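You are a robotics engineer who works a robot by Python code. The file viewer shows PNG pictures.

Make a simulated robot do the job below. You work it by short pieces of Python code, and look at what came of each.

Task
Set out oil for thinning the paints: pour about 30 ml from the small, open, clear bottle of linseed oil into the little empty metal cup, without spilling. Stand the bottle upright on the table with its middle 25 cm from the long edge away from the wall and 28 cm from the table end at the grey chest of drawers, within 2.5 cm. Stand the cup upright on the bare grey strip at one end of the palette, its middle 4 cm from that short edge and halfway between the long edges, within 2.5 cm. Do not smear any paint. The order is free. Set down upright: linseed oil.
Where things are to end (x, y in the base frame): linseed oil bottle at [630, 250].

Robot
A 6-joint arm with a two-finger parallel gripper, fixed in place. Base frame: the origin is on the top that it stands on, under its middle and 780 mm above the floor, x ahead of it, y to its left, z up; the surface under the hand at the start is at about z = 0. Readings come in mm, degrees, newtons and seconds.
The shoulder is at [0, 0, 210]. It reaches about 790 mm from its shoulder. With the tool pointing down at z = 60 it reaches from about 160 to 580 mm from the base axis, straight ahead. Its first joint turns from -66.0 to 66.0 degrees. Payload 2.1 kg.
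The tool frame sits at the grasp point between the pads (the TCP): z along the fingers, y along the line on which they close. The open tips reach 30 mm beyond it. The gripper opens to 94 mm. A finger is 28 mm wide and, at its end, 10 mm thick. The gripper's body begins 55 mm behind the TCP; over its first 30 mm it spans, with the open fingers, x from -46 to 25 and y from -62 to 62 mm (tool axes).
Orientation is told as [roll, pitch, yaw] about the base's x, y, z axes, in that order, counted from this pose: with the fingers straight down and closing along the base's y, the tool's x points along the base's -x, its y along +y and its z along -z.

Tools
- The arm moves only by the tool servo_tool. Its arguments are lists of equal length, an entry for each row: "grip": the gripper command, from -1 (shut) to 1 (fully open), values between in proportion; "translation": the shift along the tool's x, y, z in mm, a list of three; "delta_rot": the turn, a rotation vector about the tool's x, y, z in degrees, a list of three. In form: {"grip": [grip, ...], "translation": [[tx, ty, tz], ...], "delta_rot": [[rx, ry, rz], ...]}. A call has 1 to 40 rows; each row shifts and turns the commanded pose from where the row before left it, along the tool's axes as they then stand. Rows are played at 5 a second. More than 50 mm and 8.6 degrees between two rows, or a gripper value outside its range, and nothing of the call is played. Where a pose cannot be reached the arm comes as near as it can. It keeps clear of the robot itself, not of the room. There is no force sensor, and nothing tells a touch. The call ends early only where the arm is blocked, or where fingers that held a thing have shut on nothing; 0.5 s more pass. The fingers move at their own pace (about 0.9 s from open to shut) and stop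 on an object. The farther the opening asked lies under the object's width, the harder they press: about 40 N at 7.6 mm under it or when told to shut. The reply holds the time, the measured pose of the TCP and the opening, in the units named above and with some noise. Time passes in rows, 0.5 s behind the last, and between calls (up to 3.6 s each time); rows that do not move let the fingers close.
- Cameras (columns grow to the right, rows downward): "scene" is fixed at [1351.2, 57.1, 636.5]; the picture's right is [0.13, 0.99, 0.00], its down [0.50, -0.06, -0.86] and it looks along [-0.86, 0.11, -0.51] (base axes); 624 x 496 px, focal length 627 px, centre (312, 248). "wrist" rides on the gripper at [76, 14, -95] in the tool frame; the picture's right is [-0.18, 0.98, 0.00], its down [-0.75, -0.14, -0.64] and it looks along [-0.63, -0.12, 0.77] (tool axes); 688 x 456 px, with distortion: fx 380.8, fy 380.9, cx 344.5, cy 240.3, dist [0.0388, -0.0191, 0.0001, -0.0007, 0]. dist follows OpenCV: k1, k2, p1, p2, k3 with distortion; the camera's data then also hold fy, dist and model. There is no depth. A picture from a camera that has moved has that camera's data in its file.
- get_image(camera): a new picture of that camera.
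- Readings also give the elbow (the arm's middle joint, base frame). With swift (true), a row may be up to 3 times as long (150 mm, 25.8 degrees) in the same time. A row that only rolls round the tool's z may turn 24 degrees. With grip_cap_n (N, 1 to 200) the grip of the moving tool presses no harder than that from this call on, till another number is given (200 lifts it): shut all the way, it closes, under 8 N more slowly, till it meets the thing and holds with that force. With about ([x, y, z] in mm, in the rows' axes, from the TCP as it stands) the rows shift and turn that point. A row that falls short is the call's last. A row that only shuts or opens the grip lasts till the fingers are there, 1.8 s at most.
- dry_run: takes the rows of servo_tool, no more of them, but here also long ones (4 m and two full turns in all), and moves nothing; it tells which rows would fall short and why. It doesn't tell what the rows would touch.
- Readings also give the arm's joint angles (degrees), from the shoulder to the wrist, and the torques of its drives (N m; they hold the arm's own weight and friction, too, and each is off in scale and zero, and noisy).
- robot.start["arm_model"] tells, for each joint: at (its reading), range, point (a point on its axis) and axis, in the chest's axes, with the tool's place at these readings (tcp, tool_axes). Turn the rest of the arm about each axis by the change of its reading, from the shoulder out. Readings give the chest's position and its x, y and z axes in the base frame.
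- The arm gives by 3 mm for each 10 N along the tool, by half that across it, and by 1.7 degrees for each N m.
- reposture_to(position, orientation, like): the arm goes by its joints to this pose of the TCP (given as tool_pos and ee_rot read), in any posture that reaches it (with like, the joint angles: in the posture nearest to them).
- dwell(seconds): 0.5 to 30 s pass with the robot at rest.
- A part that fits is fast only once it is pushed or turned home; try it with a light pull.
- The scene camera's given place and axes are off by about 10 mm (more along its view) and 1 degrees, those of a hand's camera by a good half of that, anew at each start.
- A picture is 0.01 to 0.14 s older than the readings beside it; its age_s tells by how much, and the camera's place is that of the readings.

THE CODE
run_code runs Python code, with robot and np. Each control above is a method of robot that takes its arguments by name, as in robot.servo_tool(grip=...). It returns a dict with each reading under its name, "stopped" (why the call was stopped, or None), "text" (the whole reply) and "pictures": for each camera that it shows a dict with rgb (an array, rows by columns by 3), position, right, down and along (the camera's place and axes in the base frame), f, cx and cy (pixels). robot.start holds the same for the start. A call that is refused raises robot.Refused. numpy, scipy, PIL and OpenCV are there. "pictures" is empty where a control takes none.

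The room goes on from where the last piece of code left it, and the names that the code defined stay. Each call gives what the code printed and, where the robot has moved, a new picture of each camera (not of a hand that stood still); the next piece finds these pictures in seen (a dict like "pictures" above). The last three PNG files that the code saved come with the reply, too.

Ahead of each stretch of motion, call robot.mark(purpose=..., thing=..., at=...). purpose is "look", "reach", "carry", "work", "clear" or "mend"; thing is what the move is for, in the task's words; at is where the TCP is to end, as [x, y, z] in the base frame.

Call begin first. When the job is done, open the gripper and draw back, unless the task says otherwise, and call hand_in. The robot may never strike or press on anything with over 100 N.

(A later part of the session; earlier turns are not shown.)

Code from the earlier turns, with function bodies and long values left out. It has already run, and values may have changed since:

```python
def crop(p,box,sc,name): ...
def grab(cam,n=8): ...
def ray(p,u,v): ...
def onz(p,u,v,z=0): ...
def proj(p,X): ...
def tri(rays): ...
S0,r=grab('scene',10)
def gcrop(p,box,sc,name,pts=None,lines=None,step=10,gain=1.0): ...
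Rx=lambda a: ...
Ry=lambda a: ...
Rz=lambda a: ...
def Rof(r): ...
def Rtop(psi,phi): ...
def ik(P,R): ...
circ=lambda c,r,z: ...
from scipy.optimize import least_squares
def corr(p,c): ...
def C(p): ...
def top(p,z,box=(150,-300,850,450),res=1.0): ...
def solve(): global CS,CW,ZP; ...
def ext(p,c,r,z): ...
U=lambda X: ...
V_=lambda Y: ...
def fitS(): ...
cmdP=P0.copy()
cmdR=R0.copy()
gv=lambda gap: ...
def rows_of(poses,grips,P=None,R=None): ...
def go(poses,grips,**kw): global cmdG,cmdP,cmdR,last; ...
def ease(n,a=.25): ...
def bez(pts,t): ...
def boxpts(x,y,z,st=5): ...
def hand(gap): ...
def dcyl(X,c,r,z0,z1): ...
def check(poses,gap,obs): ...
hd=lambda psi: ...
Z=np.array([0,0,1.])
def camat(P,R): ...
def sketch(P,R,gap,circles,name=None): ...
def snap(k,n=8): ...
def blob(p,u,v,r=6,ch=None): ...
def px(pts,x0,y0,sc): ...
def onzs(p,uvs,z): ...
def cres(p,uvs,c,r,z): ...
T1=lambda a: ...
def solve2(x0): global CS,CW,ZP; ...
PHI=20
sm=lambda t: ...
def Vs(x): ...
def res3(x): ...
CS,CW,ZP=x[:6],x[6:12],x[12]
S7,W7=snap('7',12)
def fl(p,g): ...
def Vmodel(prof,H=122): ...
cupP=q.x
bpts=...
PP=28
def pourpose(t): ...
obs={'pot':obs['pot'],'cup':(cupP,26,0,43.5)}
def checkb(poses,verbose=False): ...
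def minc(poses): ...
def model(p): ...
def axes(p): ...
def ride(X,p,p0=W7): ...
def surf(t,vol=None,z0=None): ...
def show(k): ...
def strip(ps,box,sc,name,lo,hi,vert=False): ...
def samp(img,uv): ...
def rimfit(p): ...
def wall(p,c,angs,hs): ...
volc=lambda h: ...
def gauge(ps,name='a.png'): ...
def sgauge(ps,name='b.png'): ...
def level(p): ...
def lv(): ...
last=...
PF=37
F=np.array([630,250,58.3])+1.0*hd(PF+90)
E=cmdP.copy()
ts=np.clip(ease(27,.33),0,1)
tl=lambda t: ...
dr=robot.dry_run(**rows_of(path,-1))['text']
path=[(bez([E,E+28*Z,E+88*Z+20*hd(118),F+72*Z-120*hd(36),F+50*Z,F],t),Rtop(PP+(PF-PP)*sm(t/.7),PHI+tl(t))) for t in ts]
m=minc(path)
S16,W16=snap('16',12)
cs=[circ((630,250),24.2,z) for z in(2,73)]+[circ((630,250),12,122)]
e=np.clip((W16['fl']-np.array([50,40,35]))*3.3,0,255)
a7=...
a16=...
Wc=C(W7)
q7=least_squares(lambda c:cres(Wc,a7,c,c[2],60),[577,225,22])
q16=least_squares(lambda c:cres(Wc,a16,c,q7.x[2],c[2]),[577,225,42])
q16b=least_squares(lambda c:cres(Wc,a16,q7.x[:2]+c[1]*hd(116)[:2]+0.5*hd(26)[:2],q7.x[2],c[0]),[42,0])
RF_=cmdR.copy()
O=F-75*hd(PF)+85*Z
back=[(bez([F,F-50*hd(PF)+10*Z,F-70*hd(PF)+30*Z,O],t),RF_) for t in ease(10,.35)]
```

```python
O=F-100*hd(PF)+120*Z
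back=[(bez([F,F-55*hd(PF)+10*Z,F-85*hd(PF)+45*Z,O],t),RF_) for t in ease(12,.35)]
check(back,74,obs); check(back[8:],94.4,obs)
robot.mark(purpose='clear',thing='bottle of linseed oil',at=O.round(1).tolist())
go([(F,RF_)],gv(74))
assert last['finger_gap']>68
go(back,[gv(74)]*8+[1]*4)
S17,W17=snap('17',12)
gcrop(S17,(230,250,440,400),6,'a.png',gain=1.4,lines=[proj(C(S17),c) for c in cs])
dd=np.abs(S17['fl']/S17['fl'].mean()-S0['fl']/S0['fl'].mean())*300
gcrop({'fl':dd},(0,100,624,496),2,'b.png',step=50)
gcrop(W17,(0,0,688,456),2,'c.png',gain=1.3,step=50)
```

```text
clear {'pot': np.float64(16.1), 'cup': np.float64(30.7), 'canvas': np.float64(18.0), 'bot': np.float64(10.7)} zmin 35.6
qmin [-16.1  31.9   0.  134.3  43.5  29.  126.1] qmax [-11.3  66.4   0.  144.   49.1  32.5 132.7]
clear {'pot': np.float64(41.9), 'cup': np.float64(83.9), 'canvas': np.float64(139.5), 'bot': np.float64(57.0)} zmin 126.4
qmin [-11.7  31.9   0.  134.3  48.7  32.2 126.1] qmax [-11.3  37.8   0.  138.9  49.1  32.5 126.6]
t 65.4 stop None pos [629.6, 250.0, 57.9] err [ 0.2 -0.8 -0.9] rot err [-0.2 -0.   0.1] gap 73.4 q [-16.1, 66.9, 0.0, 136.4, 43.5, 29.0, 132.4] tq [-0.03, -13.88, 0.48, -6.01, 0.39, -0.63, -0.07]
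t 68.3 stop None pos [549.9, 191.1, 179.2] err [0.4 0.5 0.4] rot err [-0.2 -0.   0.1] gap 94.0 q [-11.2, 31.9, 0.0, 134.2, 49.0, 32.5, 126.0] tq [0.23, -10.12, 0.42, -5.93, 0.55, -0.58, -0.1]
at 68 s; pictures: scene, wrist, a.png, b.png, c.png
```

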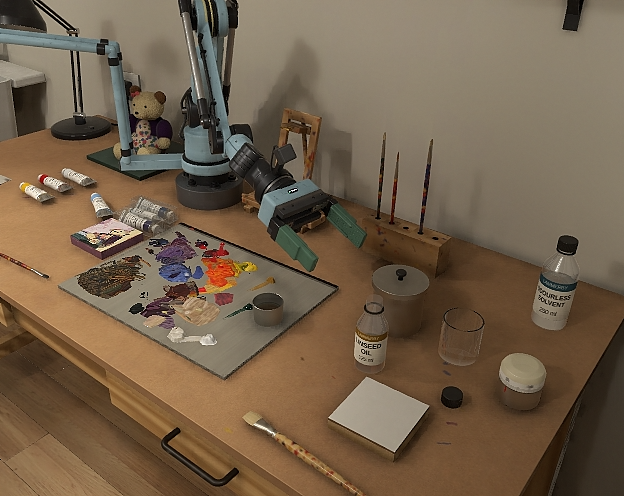

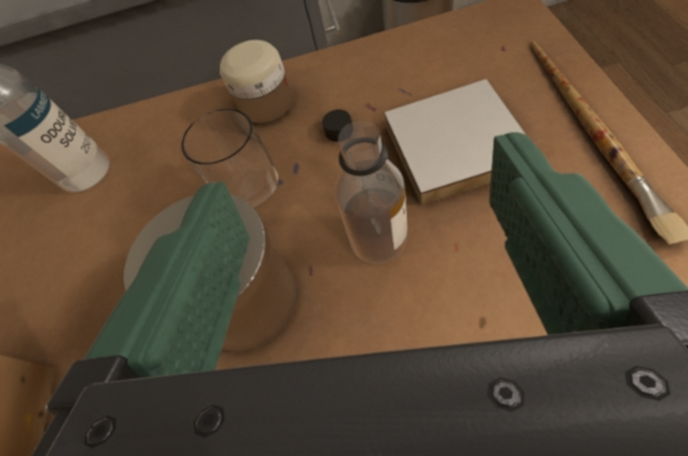

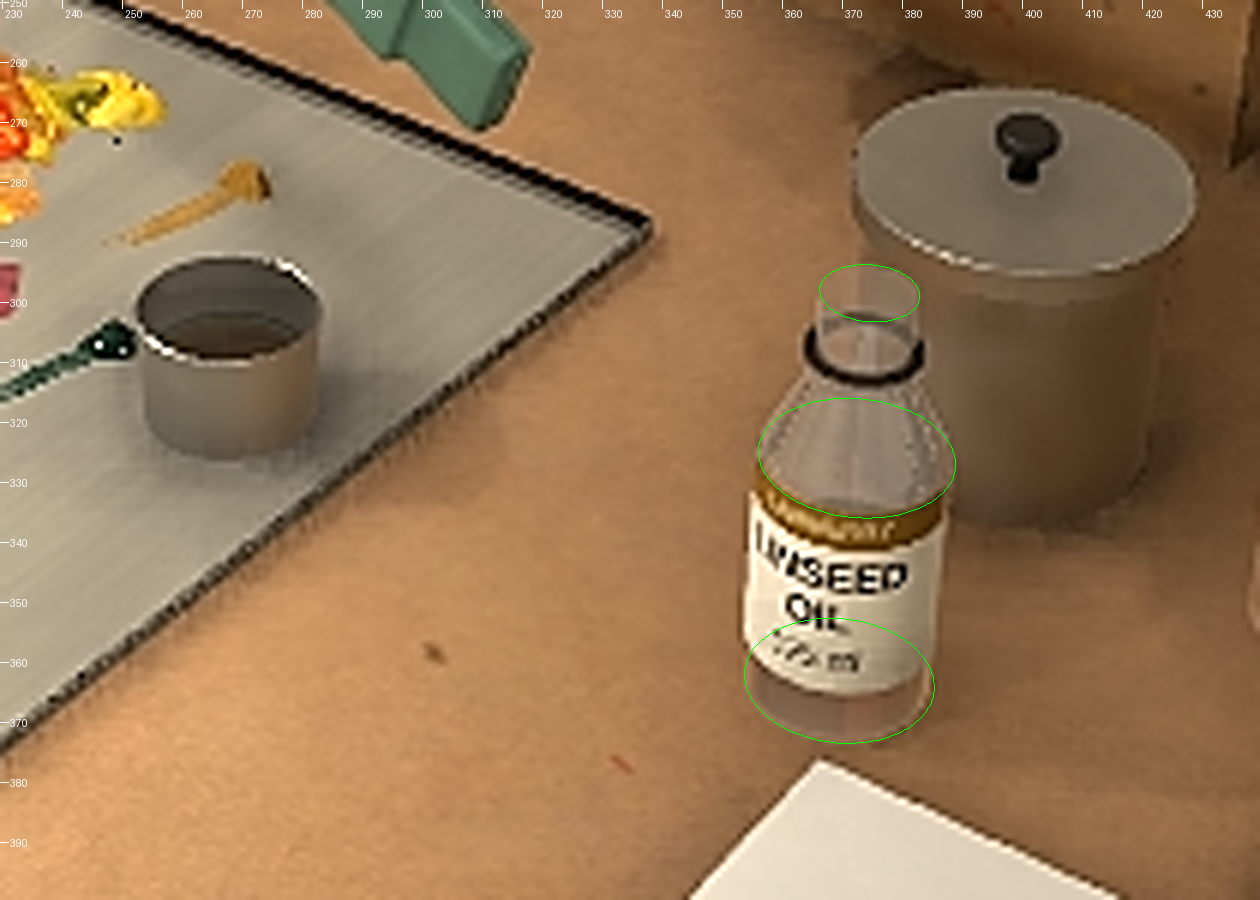

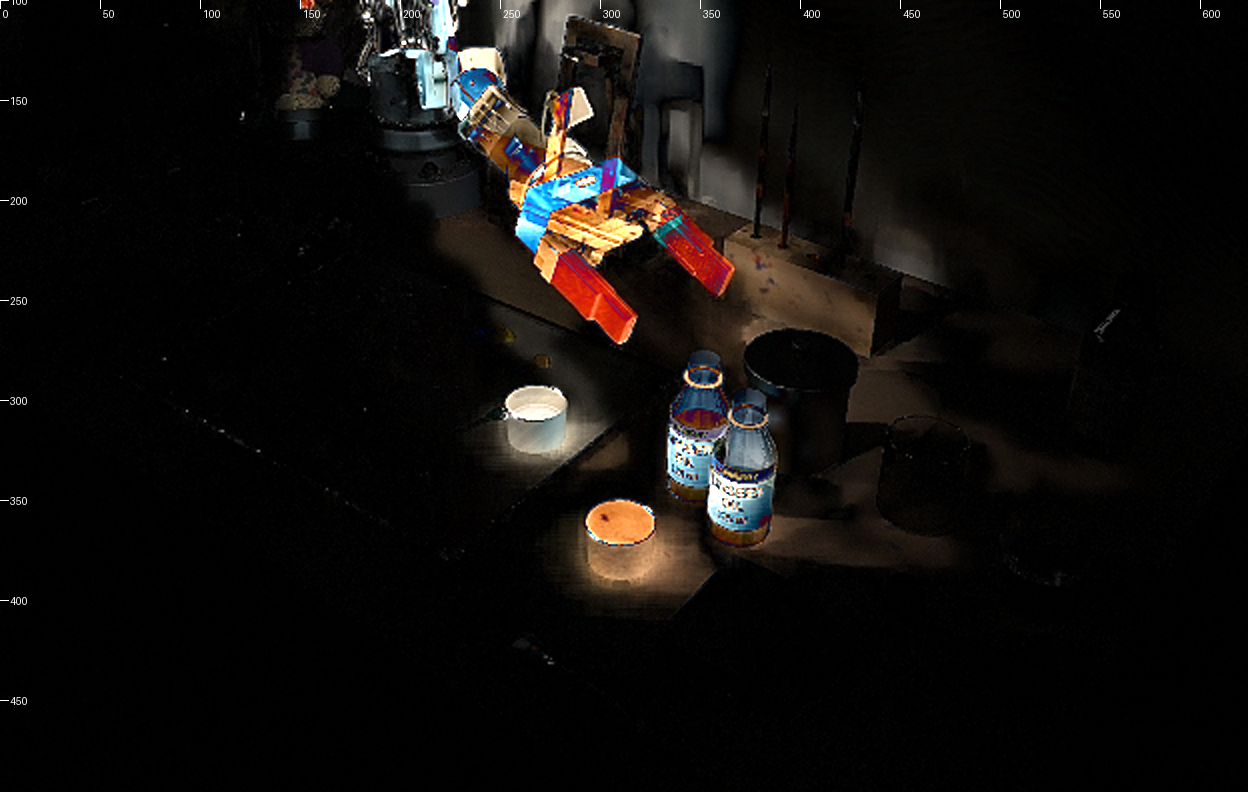

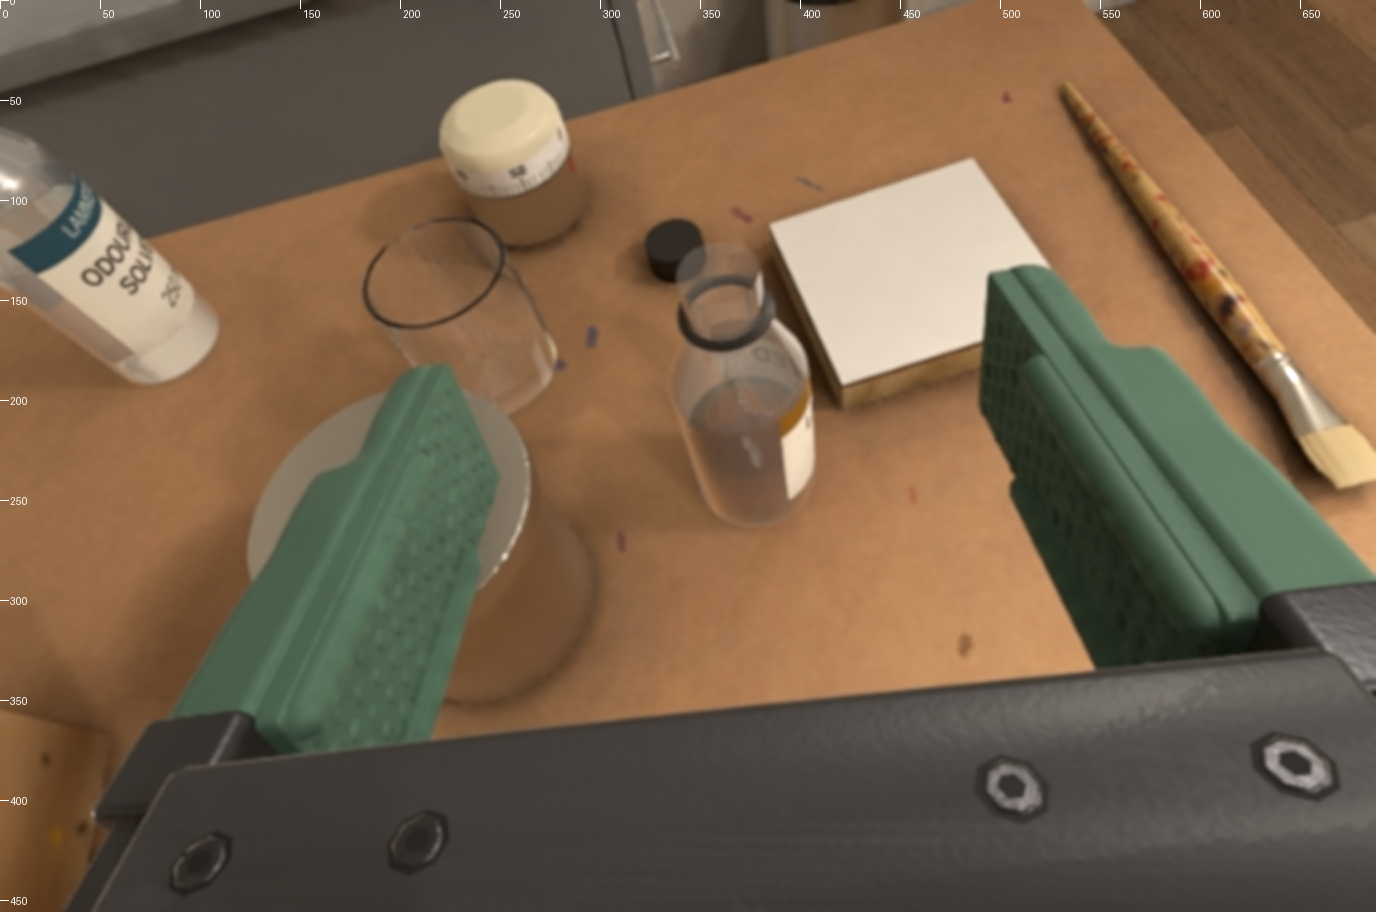

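```python
Wc=C(W17); Sc=C(S17)
bb=least_squares(lambda c:cres(Wc,px([(702,492),(722,517),(755,525),(790,512),(812,478)],0,0,2),c,24.2,2),[630,250]).x
def dl(p,a,b):
    a,b,p=a[:2],b[:2],np.array(p)[:2]; e=(b-a)/np.linalg.norm(b-a); return round(abs(e[0]*(p-a)[1]-e[1]*(p-a)[0]),1)
print('bottle',bb,'table end',dl(bb,onz(Wc,80,117.5),onz(Wc,440,14)),'long edge',dl(bb,onz(Wc,545,3),onz(Wc,685,164)))
pal=[onz(Sc,*uv,ZP) for uv in [(57.6,285.9),(224.1,377.2),(337.6,286.6),(180,223)]]
print('cup: short edge',dl(cupP,pal[1],pal[2]),'long edges',dl(cupP,pal[0],pal[1]),dl(cupP,pal[2],pal[3]))
```

```text
bottle [631.7 252.8] table end 271.8 long edge 250.0
cup: short edge 40.0 long edges 150.1 150.5
at 68 s; pictures: none, as the robot has not moved
```

Request:
hand_in()

```text
Handed in.
```

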